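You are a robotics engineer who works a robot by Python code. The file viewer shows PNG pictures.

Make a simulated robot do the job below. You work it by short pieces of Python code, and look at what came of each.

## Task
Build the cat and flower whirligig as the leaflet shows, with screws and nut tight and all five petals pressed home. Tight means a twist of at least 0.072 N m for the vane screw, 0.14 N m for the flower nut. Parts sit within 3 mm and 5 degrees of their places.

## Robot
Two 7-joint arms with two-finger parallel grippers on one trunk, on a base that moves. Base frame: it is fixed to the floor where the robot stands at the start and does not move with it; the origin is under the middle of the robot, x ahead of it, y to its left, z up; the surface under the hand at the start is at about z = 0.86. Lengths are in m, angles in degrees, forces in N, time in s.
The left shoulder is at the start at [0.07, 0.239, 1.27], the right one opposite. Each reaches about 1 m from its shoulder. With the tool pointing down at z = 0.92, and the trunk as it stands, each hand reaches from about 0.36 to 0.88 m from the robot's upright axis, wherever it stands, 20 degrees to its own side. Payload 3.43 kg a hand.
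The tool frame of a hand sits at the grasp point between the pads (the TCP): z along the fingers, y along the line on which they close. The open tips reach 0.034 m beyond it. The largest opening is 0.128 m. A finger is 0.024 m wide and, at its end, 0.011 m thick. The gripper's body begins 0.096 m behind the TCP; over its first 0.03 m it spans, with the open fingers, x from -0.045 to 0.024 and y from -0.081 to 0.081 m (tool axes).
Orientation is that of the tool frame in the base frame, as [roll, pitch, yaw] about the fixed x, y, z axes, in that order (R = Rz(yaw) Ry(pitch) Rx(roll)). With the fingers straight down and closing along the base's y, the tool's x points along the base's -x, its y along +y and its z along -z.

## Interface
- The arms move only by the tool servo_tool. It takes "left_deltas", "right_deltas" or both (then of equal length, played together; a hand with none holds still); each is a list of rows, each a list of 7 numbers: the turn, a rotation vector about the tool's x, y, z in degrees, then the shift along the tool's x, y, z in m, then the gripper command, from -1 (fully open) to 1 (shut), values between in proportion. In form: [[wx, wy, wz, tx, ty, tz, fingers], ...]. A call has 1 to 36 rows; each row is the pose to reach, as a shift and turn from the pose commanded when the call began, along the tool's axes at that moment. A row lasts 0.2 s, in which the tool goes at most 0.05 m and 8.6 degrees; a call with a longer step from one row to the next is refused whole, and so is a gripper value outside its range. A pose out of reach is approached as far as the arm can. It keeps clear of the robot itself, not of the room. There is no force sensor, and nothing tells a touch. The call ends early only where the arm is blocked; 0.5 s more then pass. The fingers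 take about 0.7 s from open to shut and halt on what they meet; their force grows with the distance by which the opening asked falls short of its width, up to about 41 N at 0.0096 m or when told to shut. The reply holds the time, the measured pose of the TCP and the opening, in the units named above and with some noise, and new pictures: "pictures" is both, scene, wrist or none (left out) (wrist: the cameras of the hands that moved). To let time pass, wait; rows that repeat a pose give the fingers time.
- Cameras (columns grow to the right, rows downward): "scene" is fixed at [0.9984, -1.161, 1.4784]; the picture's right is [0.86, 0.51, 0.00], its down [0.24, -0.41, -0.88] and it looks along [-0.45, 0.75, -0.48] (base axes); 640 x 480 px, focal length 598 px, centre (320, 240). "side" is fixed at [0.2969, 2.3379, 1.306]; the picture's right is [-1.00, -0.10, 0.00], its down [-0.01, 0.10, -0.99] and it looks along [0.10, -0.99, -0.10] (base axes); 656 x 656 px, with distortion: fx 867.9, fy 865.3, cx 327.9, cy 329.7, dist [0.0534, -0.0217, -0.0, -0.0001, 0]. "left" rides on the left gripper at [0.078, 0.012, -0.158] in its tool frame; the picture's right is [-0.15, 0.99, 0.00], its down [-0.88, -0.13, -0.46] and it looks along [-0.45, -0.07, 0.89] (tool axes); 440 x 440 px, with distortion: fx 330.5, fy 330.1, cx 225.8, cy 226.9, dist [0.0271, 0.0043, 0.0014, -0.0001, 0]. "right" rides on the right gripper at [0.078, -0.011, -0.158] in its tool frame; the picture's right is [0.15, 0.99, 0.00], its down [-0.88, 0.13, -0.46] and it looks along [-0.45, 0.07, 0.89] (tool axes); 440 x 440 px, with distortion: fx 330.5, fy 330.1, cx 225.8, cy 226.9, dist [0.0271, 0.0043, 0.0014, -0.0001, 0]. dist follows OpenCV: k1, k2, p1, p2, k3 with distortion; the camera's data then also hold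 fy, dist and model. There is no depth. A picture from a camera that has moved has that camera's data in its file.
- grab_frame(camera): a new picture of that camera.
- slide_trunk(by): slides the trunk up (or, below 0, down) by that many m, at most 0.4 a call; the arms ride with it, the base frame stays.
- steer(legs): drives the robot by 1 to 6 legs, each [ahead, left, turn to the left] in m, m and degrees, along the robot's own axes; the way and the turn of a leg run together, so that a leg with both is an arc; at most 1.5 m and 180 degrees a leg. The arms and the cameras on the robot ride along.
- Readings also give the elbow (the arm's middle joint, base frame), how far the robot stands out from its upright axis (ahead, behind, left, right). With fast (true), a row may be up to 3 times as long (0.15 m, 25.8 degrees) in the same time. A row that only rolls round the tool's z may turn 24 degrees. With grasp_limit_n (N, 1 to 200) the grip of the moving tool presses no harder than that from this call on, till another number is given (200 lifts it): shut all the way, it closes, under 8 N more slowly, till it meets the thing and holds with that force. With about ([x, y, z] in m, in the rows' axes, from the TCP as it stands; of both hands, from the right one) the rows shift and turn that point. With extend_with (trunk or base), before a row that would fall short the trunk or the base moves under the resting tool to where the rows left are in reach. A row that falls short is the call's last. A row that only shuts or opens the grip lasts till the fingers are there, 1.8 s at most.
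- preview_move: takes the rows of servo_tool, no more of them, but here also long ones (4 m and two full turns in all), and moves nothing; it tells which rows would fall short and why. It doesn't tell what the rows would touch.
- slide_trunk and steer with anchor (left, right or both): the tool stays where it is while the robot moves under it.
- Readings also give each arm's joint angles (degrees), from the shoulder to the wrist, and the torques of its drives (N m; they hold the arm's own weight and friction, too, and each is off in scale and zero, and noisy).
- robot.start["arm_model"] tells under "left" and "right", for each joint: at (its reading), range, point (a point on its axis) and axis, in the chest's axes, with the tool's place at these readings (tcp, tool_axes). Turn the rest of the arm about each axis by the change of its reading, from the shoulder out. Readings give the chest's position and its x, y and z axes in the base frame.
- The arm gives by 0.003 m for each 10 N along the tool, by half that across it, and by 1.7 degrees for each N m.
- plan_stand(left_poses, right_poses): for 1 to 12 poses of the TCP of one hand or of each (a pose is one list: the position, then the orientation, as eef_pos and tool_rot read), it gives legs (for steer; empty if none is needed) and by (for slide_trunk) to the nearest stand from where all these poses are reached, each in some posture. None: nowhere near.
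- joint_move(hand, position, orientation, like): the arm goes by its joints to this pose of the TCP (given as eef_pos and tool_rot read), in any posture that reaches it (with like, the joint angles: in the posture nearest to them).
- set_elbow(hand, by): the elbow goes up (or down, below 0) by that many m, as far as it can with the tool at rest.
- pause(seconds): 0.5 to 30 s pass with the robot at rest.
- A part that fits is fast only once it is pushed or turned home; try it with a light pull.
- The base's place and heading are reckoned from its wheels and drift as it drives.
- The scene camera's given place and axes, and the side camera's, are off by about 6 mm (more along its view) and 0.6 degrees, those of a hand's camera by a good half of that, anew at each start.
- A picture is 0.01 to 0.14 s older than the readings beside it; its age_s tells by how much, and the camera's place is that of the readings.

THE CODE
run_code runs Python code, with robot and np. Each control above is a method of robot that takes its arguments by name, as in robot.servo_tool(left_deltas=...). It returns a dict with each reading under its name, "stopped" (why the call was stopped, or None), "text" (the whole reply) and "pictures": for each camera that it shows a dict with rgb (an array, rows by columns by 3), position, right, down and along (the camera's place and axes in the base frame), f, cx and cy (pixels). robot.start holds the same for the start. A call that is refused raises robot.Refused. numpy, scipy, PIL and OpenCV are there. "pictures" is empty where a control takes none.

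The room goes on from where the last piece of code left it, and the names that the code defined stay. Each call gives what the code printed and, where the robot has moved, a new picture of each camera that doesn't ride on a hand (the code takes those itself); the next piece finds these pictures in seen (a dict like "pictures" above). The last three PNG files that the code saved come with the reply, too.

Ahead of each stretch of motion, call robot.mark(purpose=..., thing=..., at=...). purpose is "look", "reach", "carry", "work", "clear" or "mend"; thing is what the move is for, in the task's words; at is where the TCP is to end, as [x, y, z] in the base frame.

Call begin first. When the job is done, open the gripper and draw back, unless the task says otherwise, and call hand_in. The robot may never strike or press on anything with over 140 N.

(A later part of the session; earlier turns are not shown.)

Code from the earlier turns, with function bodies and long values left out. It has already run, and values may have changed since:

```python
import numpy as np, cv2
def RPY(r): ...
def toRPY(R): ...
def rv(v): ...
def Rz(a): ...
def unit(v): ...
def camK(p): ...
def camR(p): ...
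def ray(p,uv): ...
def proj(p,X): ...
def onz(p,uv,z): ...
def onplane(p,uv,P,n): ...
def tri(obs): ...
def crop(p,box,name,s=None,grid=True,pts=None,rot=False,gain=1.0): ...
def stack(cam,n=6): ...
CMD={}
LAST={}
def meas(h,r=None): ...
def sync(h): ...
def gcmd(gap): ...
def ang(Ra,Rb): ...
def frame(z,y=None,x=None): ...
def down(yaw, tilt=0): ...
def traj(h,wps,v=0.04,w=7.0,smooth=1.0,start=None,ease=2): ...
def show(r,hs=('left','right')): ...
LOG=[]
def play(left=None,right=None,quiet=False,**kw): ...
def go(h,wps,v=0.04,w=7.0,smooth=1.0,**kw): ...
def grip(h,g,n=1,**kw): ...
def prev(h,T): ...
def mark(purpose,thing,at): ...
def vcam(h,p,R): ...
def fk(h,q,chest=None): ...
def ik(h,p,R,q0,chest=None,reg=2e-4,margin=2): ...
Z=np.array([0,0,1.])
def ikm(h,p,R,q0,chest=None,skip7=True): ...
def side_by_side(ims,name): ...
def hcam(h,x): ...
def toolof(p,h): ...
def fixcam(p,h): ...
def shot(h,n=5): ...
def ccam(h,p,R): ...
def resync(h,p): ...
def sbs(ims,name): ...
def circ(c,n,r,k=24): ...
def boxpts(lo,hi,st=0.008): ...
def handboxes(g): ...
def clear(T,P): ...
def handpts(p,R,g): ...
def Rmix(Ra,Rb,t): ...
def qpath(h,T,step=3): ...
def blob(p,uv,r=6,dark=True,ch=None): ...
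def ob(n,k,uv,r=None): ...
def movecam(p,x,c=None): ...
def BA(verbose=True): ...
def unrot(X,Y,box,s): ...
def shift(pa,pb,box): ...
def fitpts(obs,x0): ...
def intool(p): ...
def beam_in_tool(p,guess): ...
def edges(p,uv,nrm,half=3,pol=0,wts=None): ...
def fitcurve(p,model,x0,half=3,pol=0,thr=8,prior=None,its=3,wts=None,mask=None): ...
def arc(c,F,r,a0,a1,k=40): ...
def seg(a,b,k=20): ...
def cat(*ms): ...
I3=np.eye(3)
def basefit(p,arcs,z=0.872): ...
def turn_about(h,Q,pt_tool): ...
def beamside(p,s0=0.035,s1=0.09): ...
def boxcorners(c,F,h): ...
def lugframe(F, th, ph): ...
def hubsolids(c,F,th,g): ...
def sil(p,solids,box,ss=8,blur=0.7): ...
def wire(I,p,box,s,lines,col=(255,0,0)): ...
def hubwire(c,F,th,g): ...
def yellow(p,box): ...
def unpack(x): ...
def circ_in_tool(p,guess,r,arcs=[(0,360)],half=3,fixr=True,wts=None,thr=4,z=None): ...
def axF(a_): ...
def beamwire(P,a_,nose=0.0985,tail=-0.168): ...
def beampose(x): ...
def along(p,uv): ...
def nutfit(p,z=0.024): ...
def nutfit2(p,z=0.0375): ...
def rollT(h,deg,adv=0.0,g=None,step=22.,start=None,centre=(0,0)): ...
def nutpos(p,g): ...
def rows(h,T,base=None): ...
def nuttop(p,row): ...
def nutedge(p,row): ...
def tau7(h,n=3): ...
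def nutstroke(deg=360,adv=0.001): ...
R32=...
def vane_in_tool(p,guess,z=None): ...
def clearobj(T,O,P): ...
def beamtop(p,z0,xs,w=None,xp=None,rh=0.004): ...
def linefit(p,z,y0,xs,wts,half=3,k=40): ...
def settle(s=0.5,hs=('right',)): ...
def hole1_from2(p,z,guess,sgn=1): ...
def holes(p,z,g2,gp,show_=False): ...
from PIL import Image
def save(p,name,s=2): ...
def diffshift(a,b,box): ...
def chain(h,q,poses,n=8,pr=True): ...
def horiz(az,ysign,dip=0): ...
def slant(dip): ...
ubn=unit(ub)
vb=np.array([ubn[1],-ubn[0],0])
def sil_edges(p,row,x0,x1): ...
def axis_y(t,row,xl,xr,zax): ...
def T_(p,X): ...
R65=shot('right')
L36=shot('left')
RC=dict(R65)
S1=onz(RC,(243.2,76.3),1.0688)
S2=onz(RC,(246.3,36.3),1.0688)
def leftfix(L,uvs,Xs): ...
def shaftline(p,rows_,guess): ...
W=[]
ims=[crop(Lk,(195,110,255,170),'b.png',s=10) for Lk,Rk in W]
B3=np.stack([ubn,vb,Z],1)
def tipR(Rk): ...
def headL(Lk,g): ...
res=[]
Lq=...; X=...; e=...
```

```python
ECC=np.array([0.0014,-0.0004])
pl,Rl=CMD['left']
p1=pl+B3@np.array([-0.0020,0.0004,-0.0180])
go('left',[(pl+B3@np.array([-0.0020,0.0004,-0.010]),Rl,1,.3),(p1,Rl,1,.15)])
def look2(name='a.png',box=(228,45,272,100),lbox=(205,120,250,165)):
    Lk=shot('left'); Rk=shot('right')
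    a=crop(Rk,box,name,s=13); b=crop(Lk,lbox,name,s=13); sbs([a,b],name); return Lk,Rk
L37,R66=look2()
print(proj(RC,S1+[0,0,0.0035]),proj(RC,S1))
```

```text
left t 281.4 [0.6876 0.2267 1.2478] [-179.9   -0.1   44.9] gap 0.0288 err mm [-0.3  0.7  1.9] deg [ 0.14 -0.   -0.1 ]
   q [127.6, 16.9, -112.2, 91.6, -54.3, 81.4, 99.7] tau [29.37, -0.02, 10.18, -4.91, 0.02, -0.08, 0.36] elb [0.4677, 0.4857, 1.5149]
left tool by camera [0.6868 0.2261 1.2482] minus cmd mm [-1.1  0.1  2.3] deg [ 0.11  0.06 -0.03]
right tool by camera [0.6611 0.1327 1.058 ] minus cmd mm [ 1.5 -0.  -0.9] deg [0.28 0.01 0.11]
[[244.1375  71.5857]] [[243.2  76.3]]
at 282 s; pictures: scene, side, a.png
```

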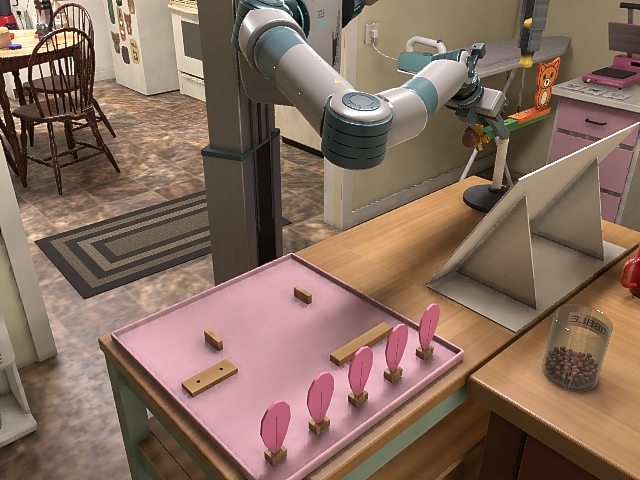

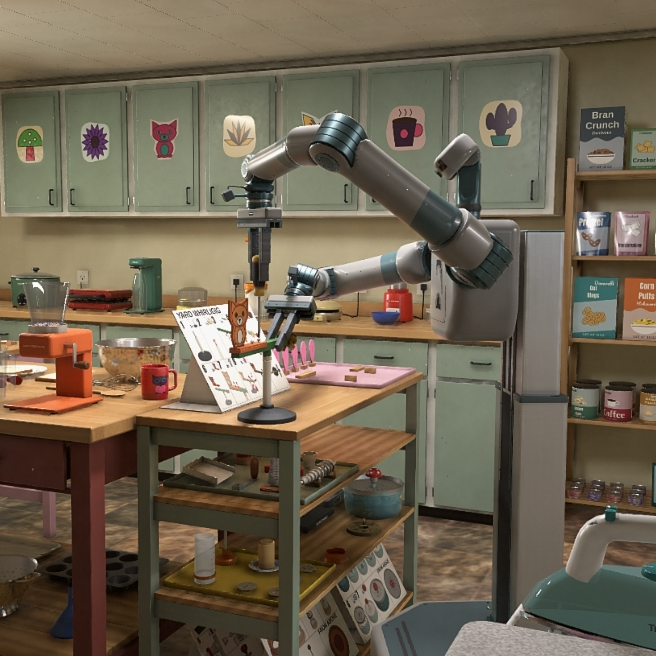

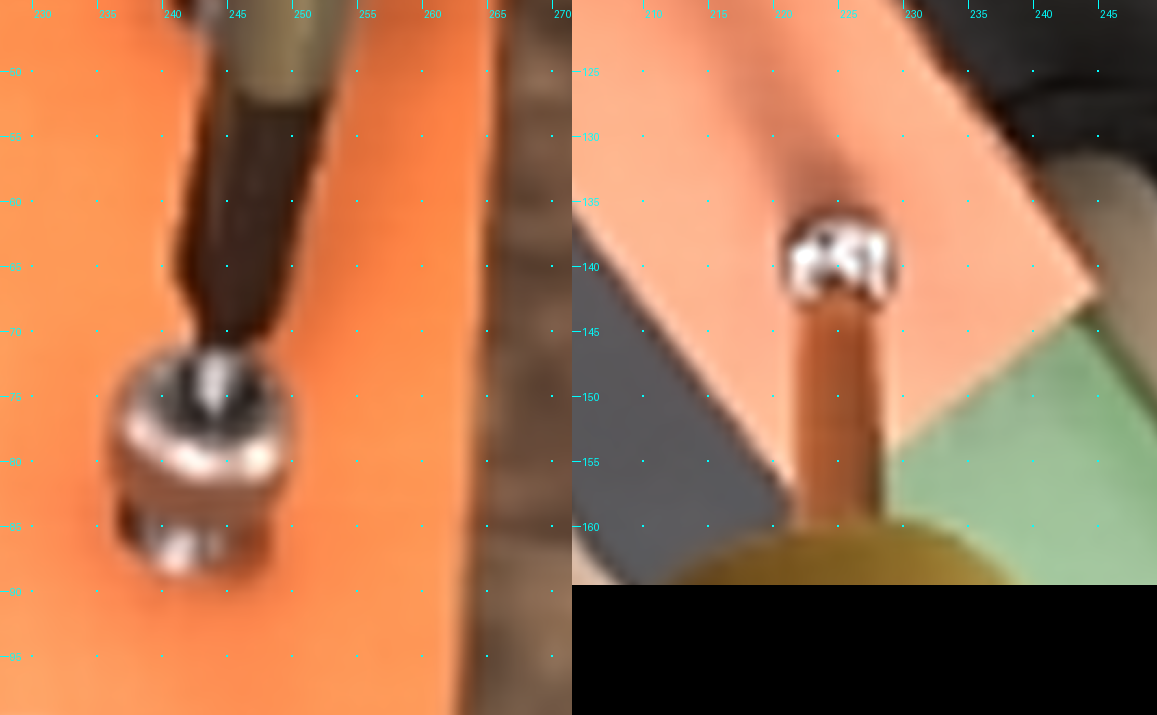

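```python
obs=[(L36,R65),W[0],W[1],(L37,R66)]
print('left shaft cols',[np.round(shaftline(L,(144,147,150,153),lambda r:(221.8,227.9))[:,1:].mean(0),2) for L,_ in obs])
print('right head cols',[np.round(shaftline(R,(77,78,79),lambda r:(236,250))[:,1:].mean(0),2) for _,R in obs])
print('right shaft now',shaftline(R66,(56,60,63),lambda r:(243-(r-52)*0.15,253-(r-52)*0.22)))
ims=[crop(L,(215,128,235,150),'b.png',s=14) for L,_ in obs]; sbs(ims,'b.png')
for L,_ in obs: print(np.round(L['rgb'][134:147,224:226].mean(1)[:,[0,2]].T).astype(int))
```

```text
left shaft cols [array([224.82,   6.12]), array([224.91,   6.28]), array([224.74,   6.66]), array([224.87,   6.56])]
right head cols [array([242.89,  11.73]), array([243.13,  12.1 ]), array([243.14,  11.66]), array([243.15,  11.83])]
right shaft now [[ 56.     247.3714   9.6484]
 [ 60.     246.4487   9.2884]
 [ 63.     245.8061   9.1913]]
[[255 216 255 255 194 191 145 150 164 177 166 151 142]
 [233 208 255 255 190 180  96  71  66  73  64  55  52]]
[[144 118 214 165 181 254 174 152 162 169 159 147 139]
 [103  92 195 148 164 215 102  60  62  66  59  51  48]]
[[139 130 248 255 198 228 205 145 179 201 192 179 170]
 [ 66  82 228 250 188 213 151  58  62  69  59  50  46]]
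[[180 160 136 184 163 226 195 113 153 183 182 172 167]
 [ 77  68  65 142 144 219 169  58  62  67  56  47  44]]
at 282 s; pictures: b.png
```

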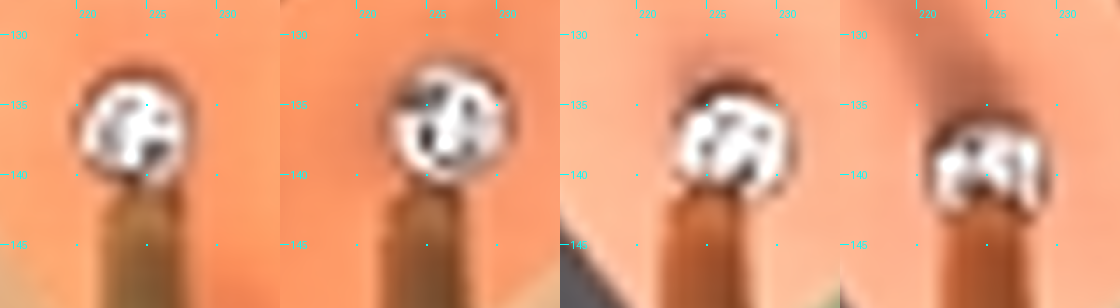

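```python
pl,Rl=CMD['left']
mark('work','vane screw 1 with the screwdriver',pl-[0,0,0.007])
d=B3@np.array([0.0005,0.0002,0])
T=[(pl+d-np.array([0,0,dz]),Rl,1) for dz in (0.0015,0.003,0.0045,0.0058,0.0068,0.0068,0.0068)]
play(left=T)
L38,R67=look2()
print(LAST['r']['right_joint torques'])
```

```text
left t 283.1 [0.6874 0.2277 1.2429] [179.9   0.1  44.9] gap 0.0288 err mm [-0.8  1.2  3.8] deg [-0.14  0.   -0.1 ]
   q [127.2, 17.2, -112.3, 92.1, -54.7, 80.7, 99.9] tau [26.8, -0.61, 8.82, -4.05, 0.06, 0.25, 0.29] elb [0.4678, 0.4848, 1.5152]
left tool by camera [0.6869 0.2258 1.2447] minus cmd mm [-1.4 -0.7  5.6] deg [ 0.01 -0.09  0.06]
right tool by camera [0.6588 0.133  1.059 ] minus cmd mm [-0.8  0.2  0.2] deg [0.26 0.07 0.1 ]
[22.0, 2.91, 9.78, 0.81, -0.87, -0.68, 0.02]
at 283 s; pictures: scene, side, a.png
```

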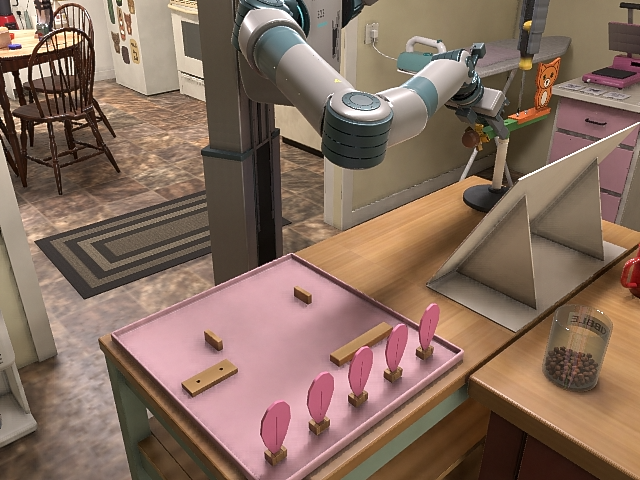

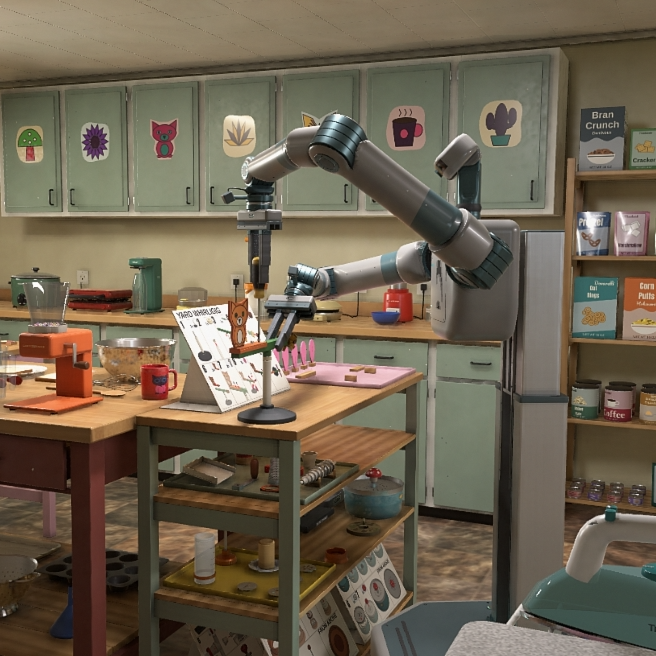

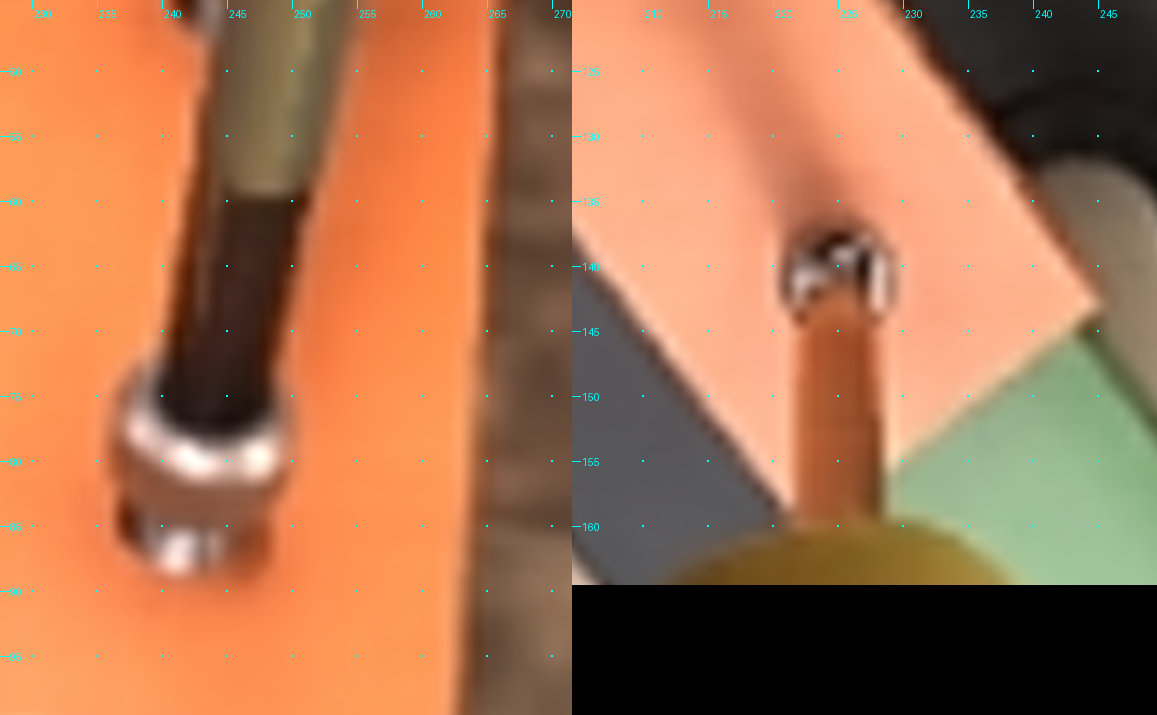

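```python
def stroke(deg,adv=0.0,step=21.,hold=1,ecc=None,ease=True,**kw):
    ecc=ECC if ecc is None else ecc
    n=int(np.ceil(abs(deg)/step))+(2 if ease else 0); w=np.ones(n)
    if ease: w[0]=w[-1]=0.3; w[1]=w[-2]=0.7
    s=list(np.cumsum(w)/w.sum())+[1.0]*hold
    rws=[[0,0,float(deg*t),0,0,float(adv*t),1] for t in s]
    p,R=CMD['left']; c=np.r_[ecc,0]
    r=robot.servo_tool(left_deltas=rws,about=[float(c[0]),float(c[1]),0.0],**kw)
    CMD['left']=(p+R[:,2]*adv+R@(c-Rz(deg)@c),R@Rz(deg))
    LAST['r']=r; LOG.append({k:v for k,v in r.items() if k!='pictures'}); show(r,('left',))
    if r['stopped']: print('STOPPED',r['stopped'])
    return r
START1=(CMD['left'][0].copy(),CMD['left'][1].copy())
try:
    stroke(255,0.0008)
    L39,R68=look2()
except robot.Refused as e:
    print('refused',e)
```

```text
left t 286.7 [0.6899 0.2271 1.2409] [-180.     0.1  149.8] gap 0.0288 err mm [-0.5 -0.3  2.6] deg [-0.05 -0.09 -0.2 ]
   q [107.4, 19.6, -82.8, 91.9, -73.2, 102.1, -145.0] tau [29.72, -0.96, 10.82, -2.36, 0.17, 0.12, 0.26] elb [0.5207, 0.5128, 1.3957]
left tool by camera [0.6899 0.226  1.242 ] minus cmd mm [-0.4 -1.4  3.7] deg [ 0.17 -0.01 -0.07]
right tool by camera [0.6588 0.1329 1.0591] minus cmd mm [-0.8  0.2  0.2] deg [0.28 0.1  0.12]
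at 287 s; pictures: scene, side, a.png
```

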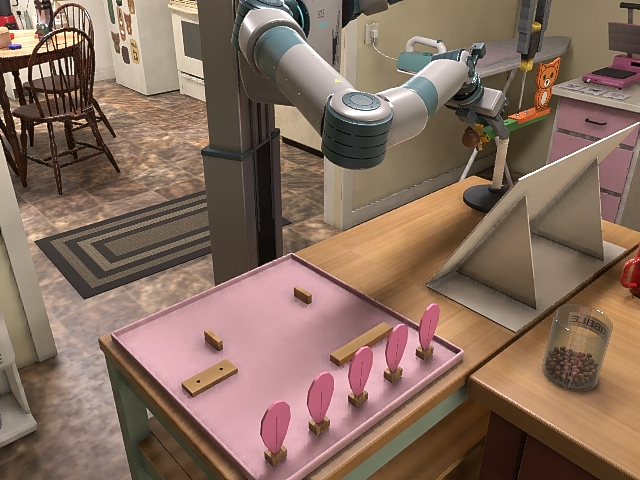

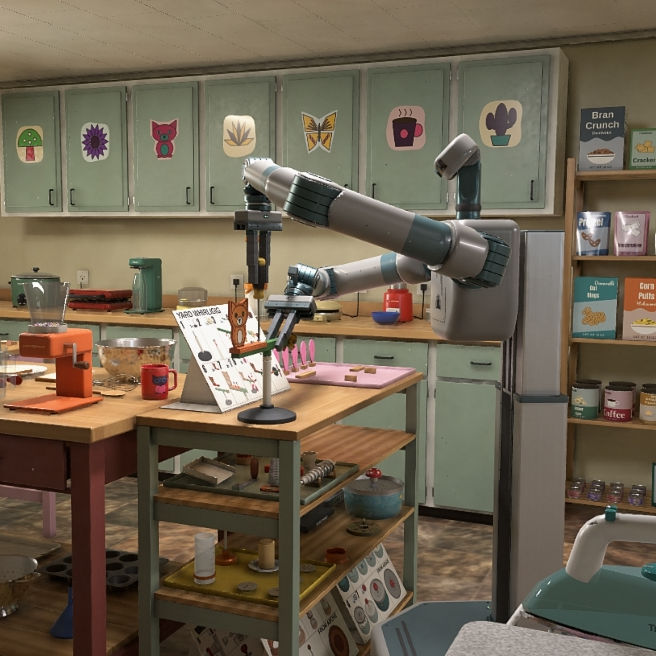

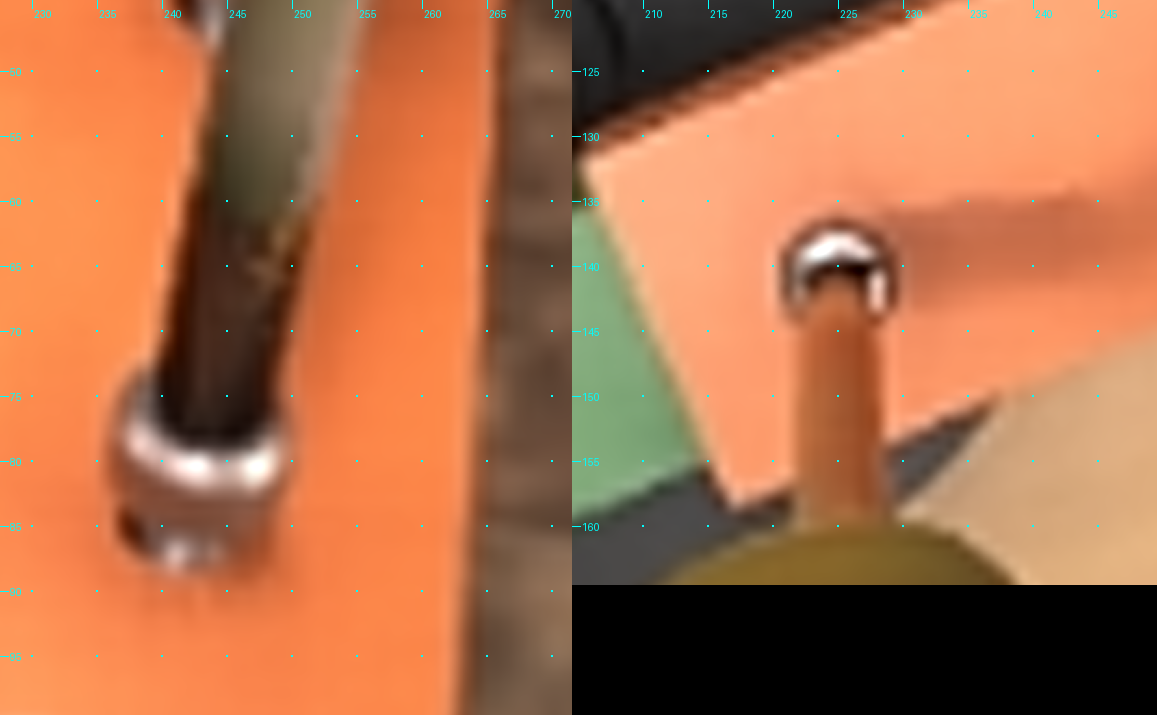

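```python
def hl(Rk,box):
    x0,y0,x1,y1=box; im=Rk['rgb'][y0:y1,x0:x1,2].astype(float); w=np.clip(im-150,0,None)
    yy,xx=np.mgrid[y0:y1,x0:x1]; return np.round([(w*xx).sum()/w.sum(),(w*yy).sum()/w.sum()],2)
print(hl(R67,(240,76,250,83)),hl(R68,(240,77,250,84)))
def seq(steps,ecc=None,**kw):
    """steps: list of (deg,dz) cumulative; pure rolls about the tip axis and shifts along it"""
    ecc=ECC if ecc is None else ecc
    rws=[[0,0,float(a),0,0,float(z),1] for a,z in steps]
    p,R=CMD['left']; c=np.r_[ecc,0]; deg,adv=steps[-1]
    r=robot.servo_tool(left_deltas=rws,about=[float(c[0]),float(c[1]),0.0],**kw)
    CMD['left']=(p+R[:,2]*adv+R@(c-Rz(deg)@c),R@Rz(deg))
    LAST['r']=r; LOG.append({k:v for k,v in r.items() if k!='pictures'}); show(r,('left',))
    if r['stopped']: print('STOPPED',r['stopped'])
    return r
def ramp(deg,step=23.3):
    n=int(np.ceil(abs(deg)/step+1.0)); w=np.ones(n); w[0]=w[-1]=0.5
    return np.cumsum(w)/w.sum()
LIFT=0.0065
back=[(0,-0.0035),(0,-LIFT)]+[(-270*s,-LIFT) for s in ramp(270)]
print(len(back),np.diff([a for a,_ in back]).min())
seq(back)
L40,R69=look2()
print(hl(R69,(240,77,250,84)))
```

```text
[244.2   79.76] [244.56  80.41]
15 -22.5
left t 290.5 [0.6873 0.2265 1.2457] [179.9   0.   59.8] gap 0.0288 err mm [-1.3  0.2  0.9] deg [-0.05 -0.09 -0.2 ]
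   q [134.1, 13.9, -122.6, 91.9, -46.4, 74.2, 108.9] tau [29.48, 1.65, 8.88, -5.64, 0.16, -0.09, 0.38] elb [0.4487, 0.4627, 1.5529]
left tool by camera [0.6874 0.2257 1.2472] minus cmd mm [-1.2 -0.6  2.4] deg [-0.01 -0.11 -0.05]
right tool by camera [0.6617 0.1316 1.0588] minus cmd mm [ 2.1 -1.1 -0. ] deg [ 0.17 -0.09  0.17]
[244.29  80.36]
at 290 s; pictures: scene, side, a.png
```

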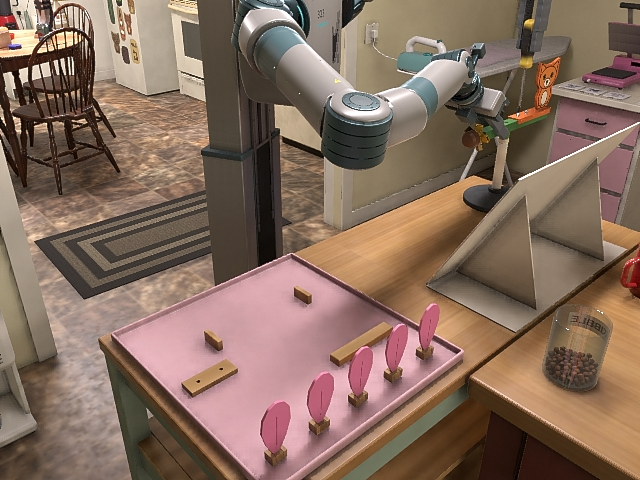

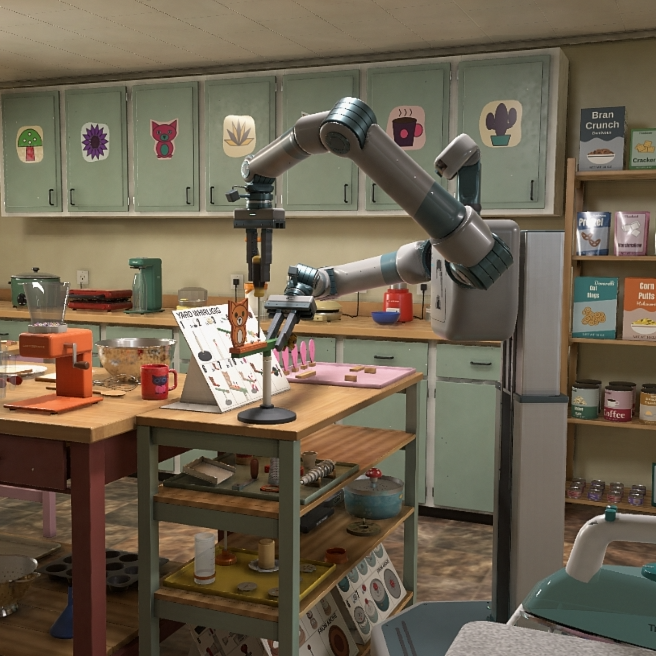

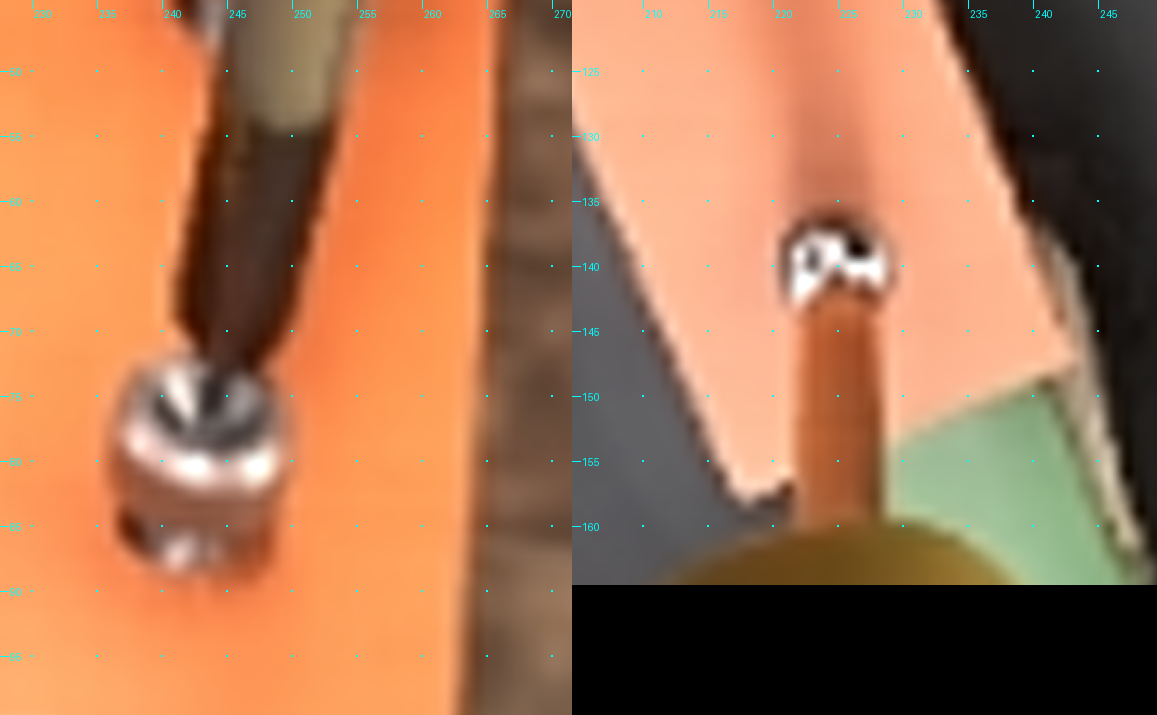

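```python
ADV=0.00052
def fwd(deg=270,extra=0.0,z0=0.0,a0=0.0):
    dn=[(a0,z0+0.003),(a0,z0+0.0055+extra*.5),(a0,z0+LIFT+extra)]
    return dn+[(a0+deg*s,z0+LIFT+extra+ADV*deg/270*s) for s in ramp(deg)]
def cycle(deg=270,extra=0.0,backdeg=270):
    b=[(0,-0.0035),(0,-LIFT)]+[(-backdeg*s,-LIFT) for s in ramp(backdeg)]
    return b+fwd(deg,extra,-LIFT,-backdeg)
HLOG=[]
def check(row,x0=240):
    Rk=stack('right',4); h=hl(Rk,(x0,int(round(row))-3,x0+10,int(round(row))+4)); HLOG.append((LAST['r']['t'],h,Rk)); print('   head',h); return h[1]
row=80.4
seq(fwd(270,0.0005)); row=check(row+0.7)
for k in range(2):
    seq(cycle()); row=check(row+0.7)
L41,R70=look2()
```

```text
left t 294.3 [0.6903 0.2276 1.2402] [-179.8    0.2  149.9] gap 0.0288 err mm [-0.1  0.2  2.9] deg [-0.27 -0.07 -0.1 ]
   q [107.8, 19.9, -83.6, 91.9, -72.6, 101.2, -145.2] tau [28.62, -0.83, 9.49, -2.29, -0.1, 0.24, 0.3] elb [0.5147, 0.5097, 1.3989]
   head [244.82  81.22]
left t 301.1 [0.6891 0.2282 1.2392] [-180.     0.4  149.9] gap 0.0288 err mm [-1.3  0.8  2.4] deg [-0.2  -0.35 -0.1 ]
   q [107.4, 19.9, -82.9, 92.2, -73.1, 101.7, -144.9] tau [29.76, -0.76, 10.54, -2.26, 0.17, 0.22, 0.33] elb [0.5186, 0.5121, 1.4]
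   head [245.03  82.11]
left t 307.9 [0.69   0.2284 1.2386] [-180.     0.2  150.1] gap 0.0288 err mm [-0.4  1.   2.4] deg [-0.1  -0.17  0.1 ]
   q [107.8, 19.8, -83.6, 92.1, -72.8, 101.3, -144.9] tau [30.19, -0.53, 10.19, -1.94, 0.19, 0.12, 0.3] elb [0.516, 0.5126, 1.4002]
   head [244.77  82.82]
left tool by camera [0.6901 0.2267 1.24  ] minus cmd mm [-0.3 -0.7  3.8] deg [-0.02 -0.11  0.15]
right tool by camera [0.6609 0.132  1.0597] minus cmd mm [ 1.3 -0.7  0.9] deg [ 0.31  0.03 -0.  ]
at 308 s; pictures: scene, side, a.png
```

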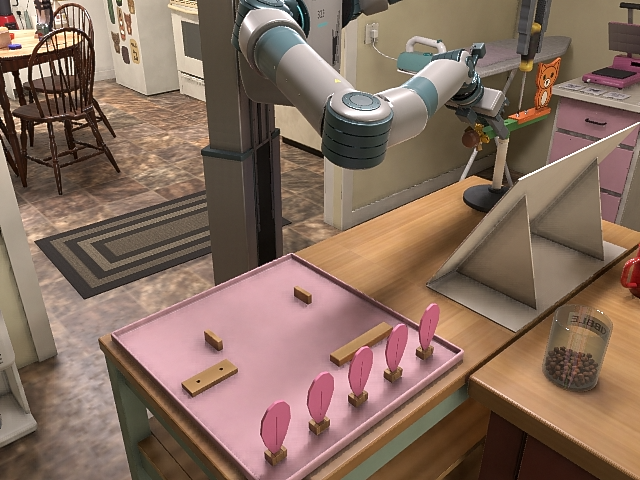

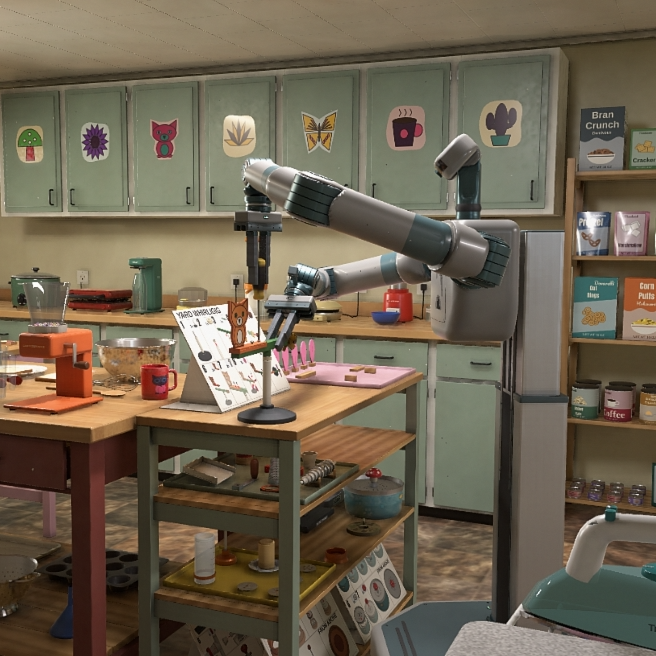

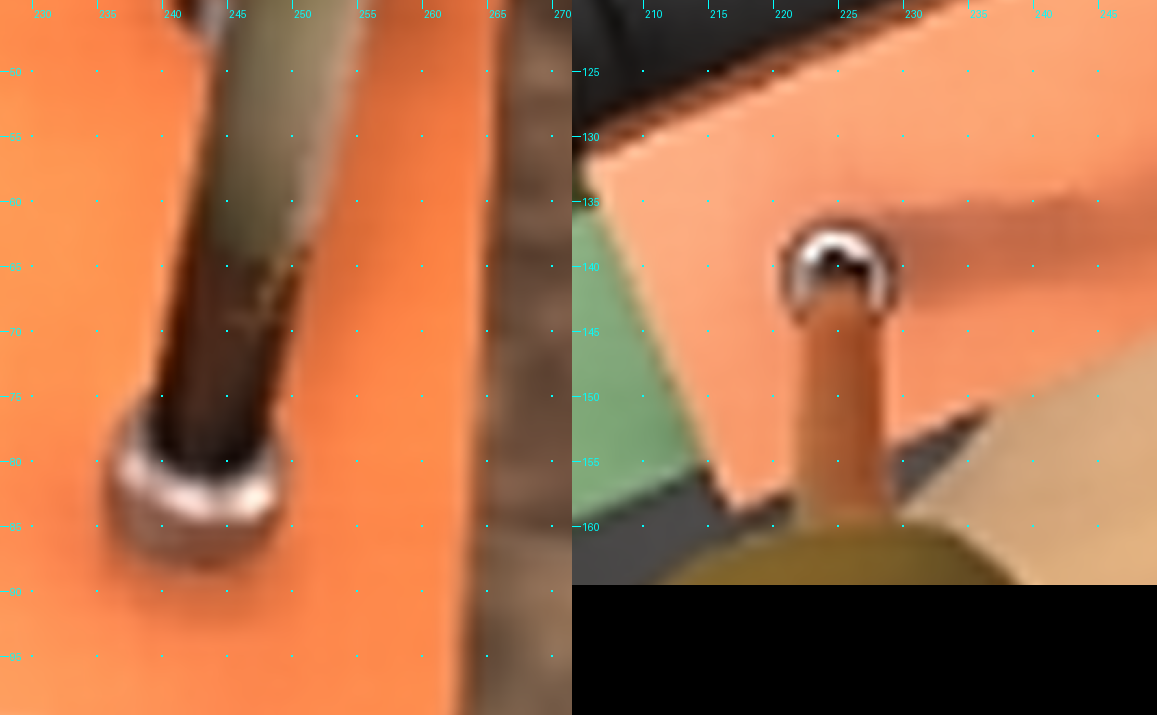

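```python
c1_,_=blob(R32,(227.8,178.7),5,ch=0); c2_,_=blob(R32,(234,135.8),5,ch=0)
for z in np.arange(0.875,0.90,0.002):
    A=onz(R32,c1_,z); B=onz(R32,c2_,z)
    if abs(np.linalg.norm(A-B)-0.0368)<0.0002: zv_=z
A=onz(R32,c1_,zv_); B=onz(R32,c2_,zv_); d_=unit(B-A); n_=np.cross(d_,Z)
x,e,res=fitcurve(R32,lambda x:seg(A-d_*x[0]-n_*0.010+d_*x[1],A-d_*x[0]+n_*0.010-d_*x[1]),[0.014,0],half=3,thr=3)
print('z',zv_,'v1 to front edge',x)
edge_d=x[0]
Rk=dict(RC); Rk['rgb']=R69['rgb']
zp=1.0604
x,e,res=fitcurve(Rk,lambda x:seg(np.r_[S1[:2],zp]-ubn*x[0]-vb*0.010+ubn*x[1],np.r_[S1[:2],zp]-ubn*x[0]+vb*0.010-ubn*x[1]),[0.013,0],half=2,thr=3)
print('edge in now frame',x)
hole=np.r_[S1[:2],zp]+ubn*(edge_d-x[0]); print(hole,proj(Rk,hole))
for nm,Rp in (('start',R66),('now',R70)):
    Rk=dict(RC); Rk['rgb']=Rp['rgb']
    I=crop(Rk,(230,66,256,112),'a.png',s=20)
    wire(I,Rk,(230,66,256,112),20,[circ(hole,Z,0.004),circ(hole,Z,0.0027),np.array([hole-ubn*edge_d-vb*.012,hole-ubn*edge_d+vb*.012])],(0,0,255))
    h_=0.0053 if nm=='start' else 0.003
    wire(I,Rk,(230,66,256,112),20,[circ(hole+Z*h_,Z,0.004)],(0,255,0))
    I.save(nm+'.png')
sbs([Image.open('start.png'),Image.open('now.png')],'a.png')
```

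```text
z 0.881 v1 to front edge [ 0.0149 -0.0001]
edge in now frame [0.0131 0.    ]
[0.6879 0.2273 1.0604] [[241.2921  84.8883]]
at 308 s; pictures: start.png, now.png, a.png
```

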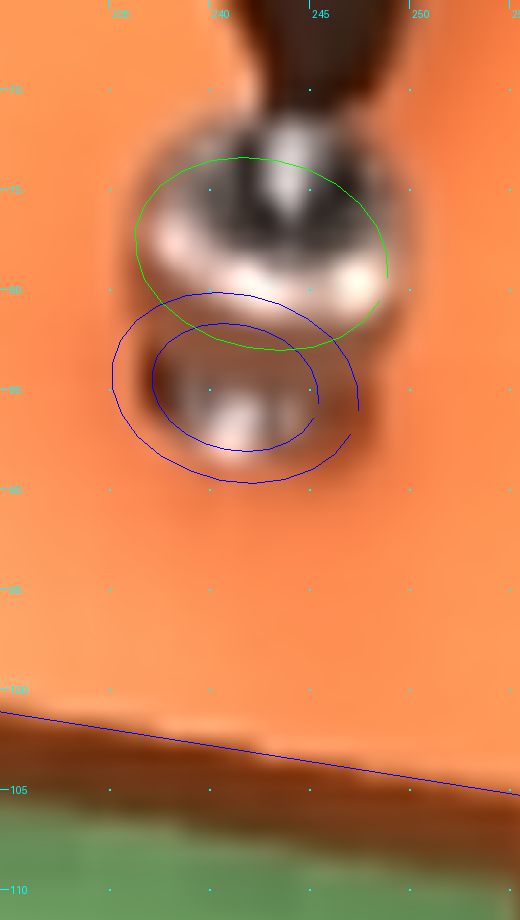

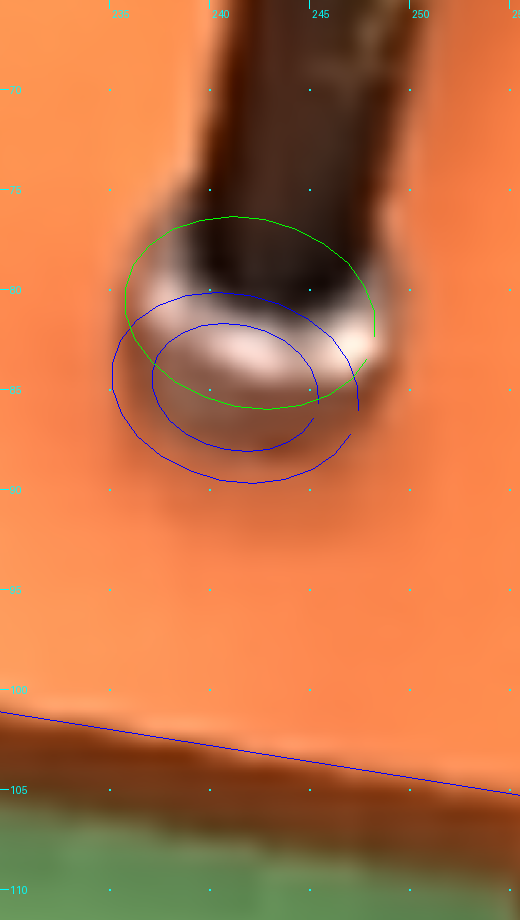

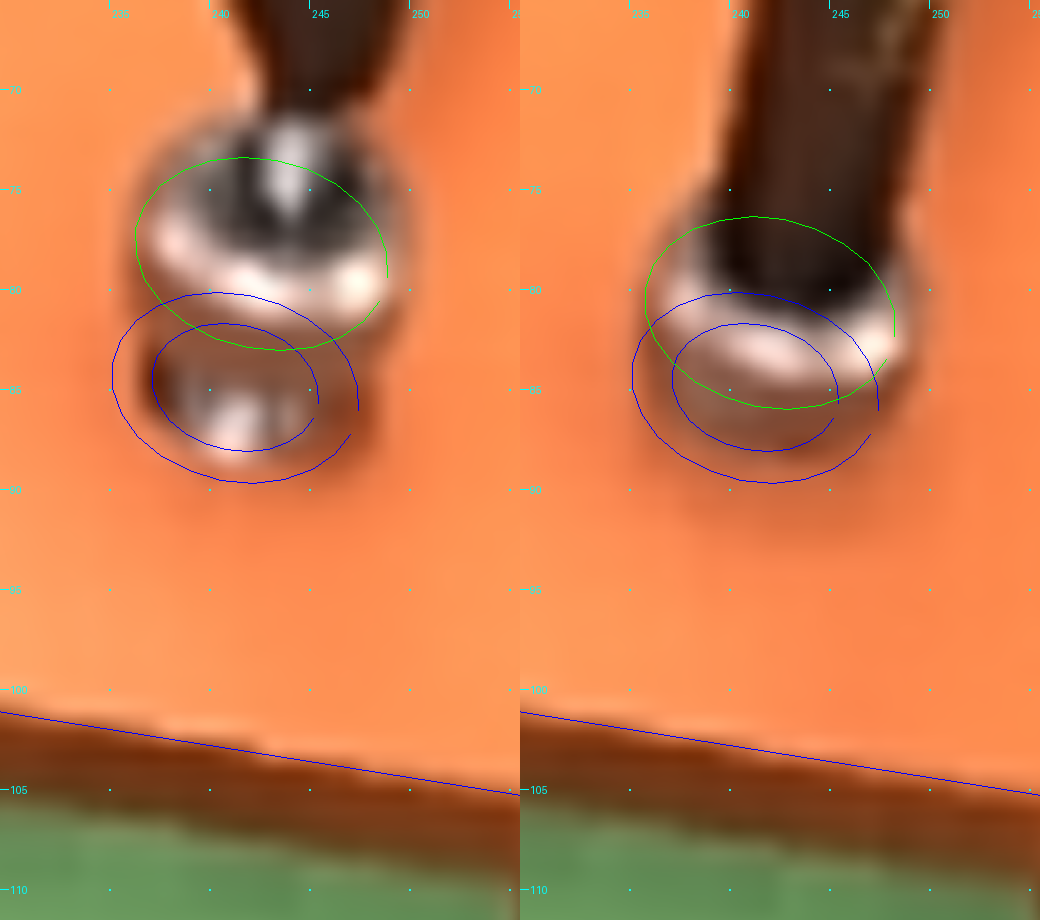

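```python
seq(cycle()); row=check(row+0.7)
Lb4=shot('left')
back=[(0,-0.0035),(0,-LIFT)]+[(-270*s,-LIFT) for s in ramp(270)]
seq(back,grasp_limit_n=7)
L42,R71=look2()
print(diffshift(Lb4,L42,(200,190,255,265)))
```

```text
left t 314.8 [0.6903 0.2284 1.239 ] [-179.9    0.2  150. ] gap 0.0288 err mm [-0.1  1.   3.3] deg [-0.19 -0.12 -0.  ]
   q [107.1, 19.9, -82.8, 92.2, -73.3, 101.7, -144.7] tau [30.66, -0.23, 10.2, -2.13, -0.31, 0.19, 0.24] elb [0.518, 0.5135, 1.3978]
   head [243.95  83.63]
left tool by camera [0.6903 0.2274 1.2395] minus cmd mm [-0.1 -0.   3.8] deg [ 0.02 -0.13  0.1 ]
left t 318.4 [0.6878 0.2263 1.2442] [-180.    -0.3   59.9] gap 0.0296 err mm [-0.8 -0.   2. ] deg [ 0.26 -0.15 -0.1 ]
   q [134.6, 13.4, -123.6, 92.0, -46.0, 73.6, 108.7] tau [29.13, 0.96, 8.8, -5.75, 0.04, -0.05, 0.33] elb [0.4501, 0.4598, 1.5553]
left tool by camera [0.6882 0.226  1.2445] minus cmd mm [-0.4 -0.3  2.3] deg [ 0.33 -0.24  0.08]
right tool by camera [0.6599 0.1324 1.0591] minus cmd mm [ 0.3 -0.4  0.3] deg [0.27 0.08 0.1 ]
((0.17156656514391955, 0.5768352256455813), 0.400079089111752)
at 318 s; pictures: scene, side, a.png
```

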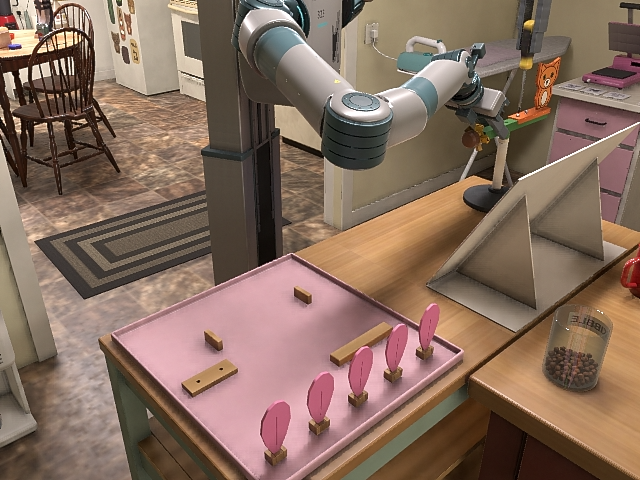

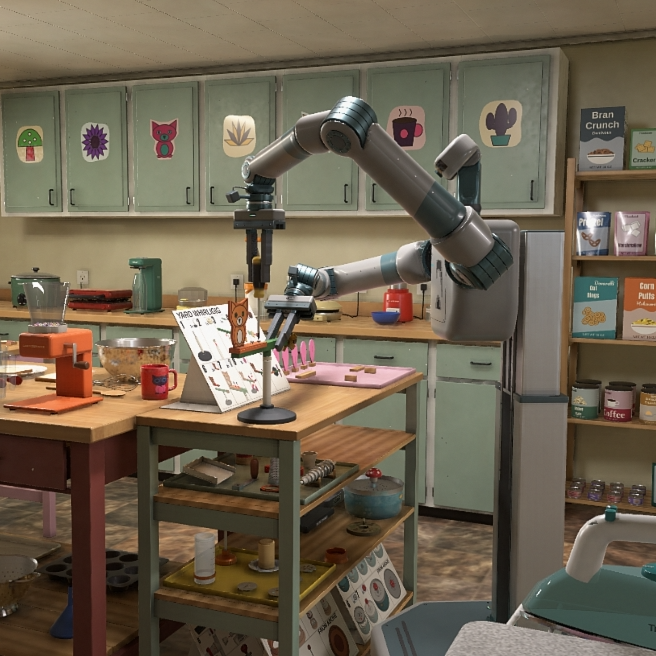

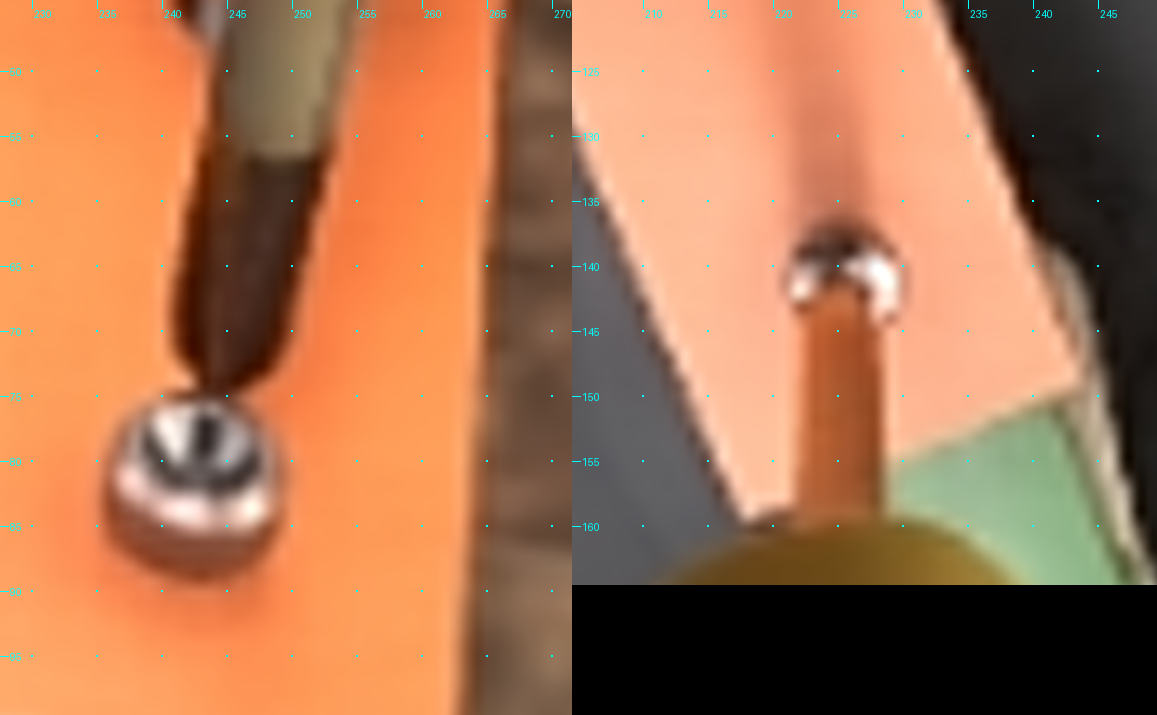

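```python
def quarter(deg=90,first=False,extra=0.0,**kw):
    st=fwd(deg,extra) if first else [(deg*s,ADV*deg/270*s+extra*s) for s in ramp(deg)]
    r=seq(st,**kw); return r
def status():
    global row
    row=check(row); r=LAST['r']; return r['left_joint torques'][6], r['left_finger_gap']
for k in range(3):
    quarter(90,first=(k==0))
    tq,gp_=status()
    if abs(tq-0.29)>0.13 or gp_>0.0303: break
L43,R72=look2()
crop(L43,(180,150,275,280),'b.png',s=6)
```

```text
left t 320.6 [0.6864 0.2285 1.2368] [-179.6   -0.4  -30.1] gap 0.0297 err mm [-1.1  0.4  1.3] deg [ 0.15 -0.55 -0.1 ]
   q [123.0, 18.9, -106.2, 93.2, -59.8, 84.4, 28.4] tau [27.38, -0.44, 9.62, -3.35, 0.24, 0.12, 0.29] elb [0.4786, 0.5002, 1.4907]
   head [244.19  83.92]
left t 322.2 [0.6875 0.2304 1.2376] [-179.7    0.3 -120. ] gap 0.0296 err mm [-1.8  1.3  2.2] deg [ 0.11 -0.41 -0.  ]
   q [114.1, 20.4, -93.1, 92.8, -67.8, 94.1, -57.4] tau [28.98, -1.46, 10.55, -2.88, 0.43, 0.16, 0.29] elb [0.4989, 0.512, 1.4394]
   head [243.79  84.24]
left t 324.0 [0.6905 0.2282 1.2376] [180.    0.1 149.8] gap 0.0296 err mm [0.1 0.8 2.4] deg [-0.05 -0.09 -0.2 ]
   q [107.7, 19.8, -83.6, 92.1, -72.9, 101.2, -145.0] tau [29.41, -0.52, 9.91, -2.05, 0.15, 0.41, 0.33] elb [0.515, 0.5119, 1.3997]
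   head [243.64  84.38]
left tool by camera [0.6907 0.227  1.2389] minus cmd mm [ 0.4 -0.4  3.7] deg [ 0.05 -0.09  0.05]
right tool by camera [0.6602 0.1322 1.0599] minus cmd mm [ 0.6 -0.6  1. ] deg [0.22 0.08 0.09]
at 324 s; pictures: scene, side, a.png, b.png
```

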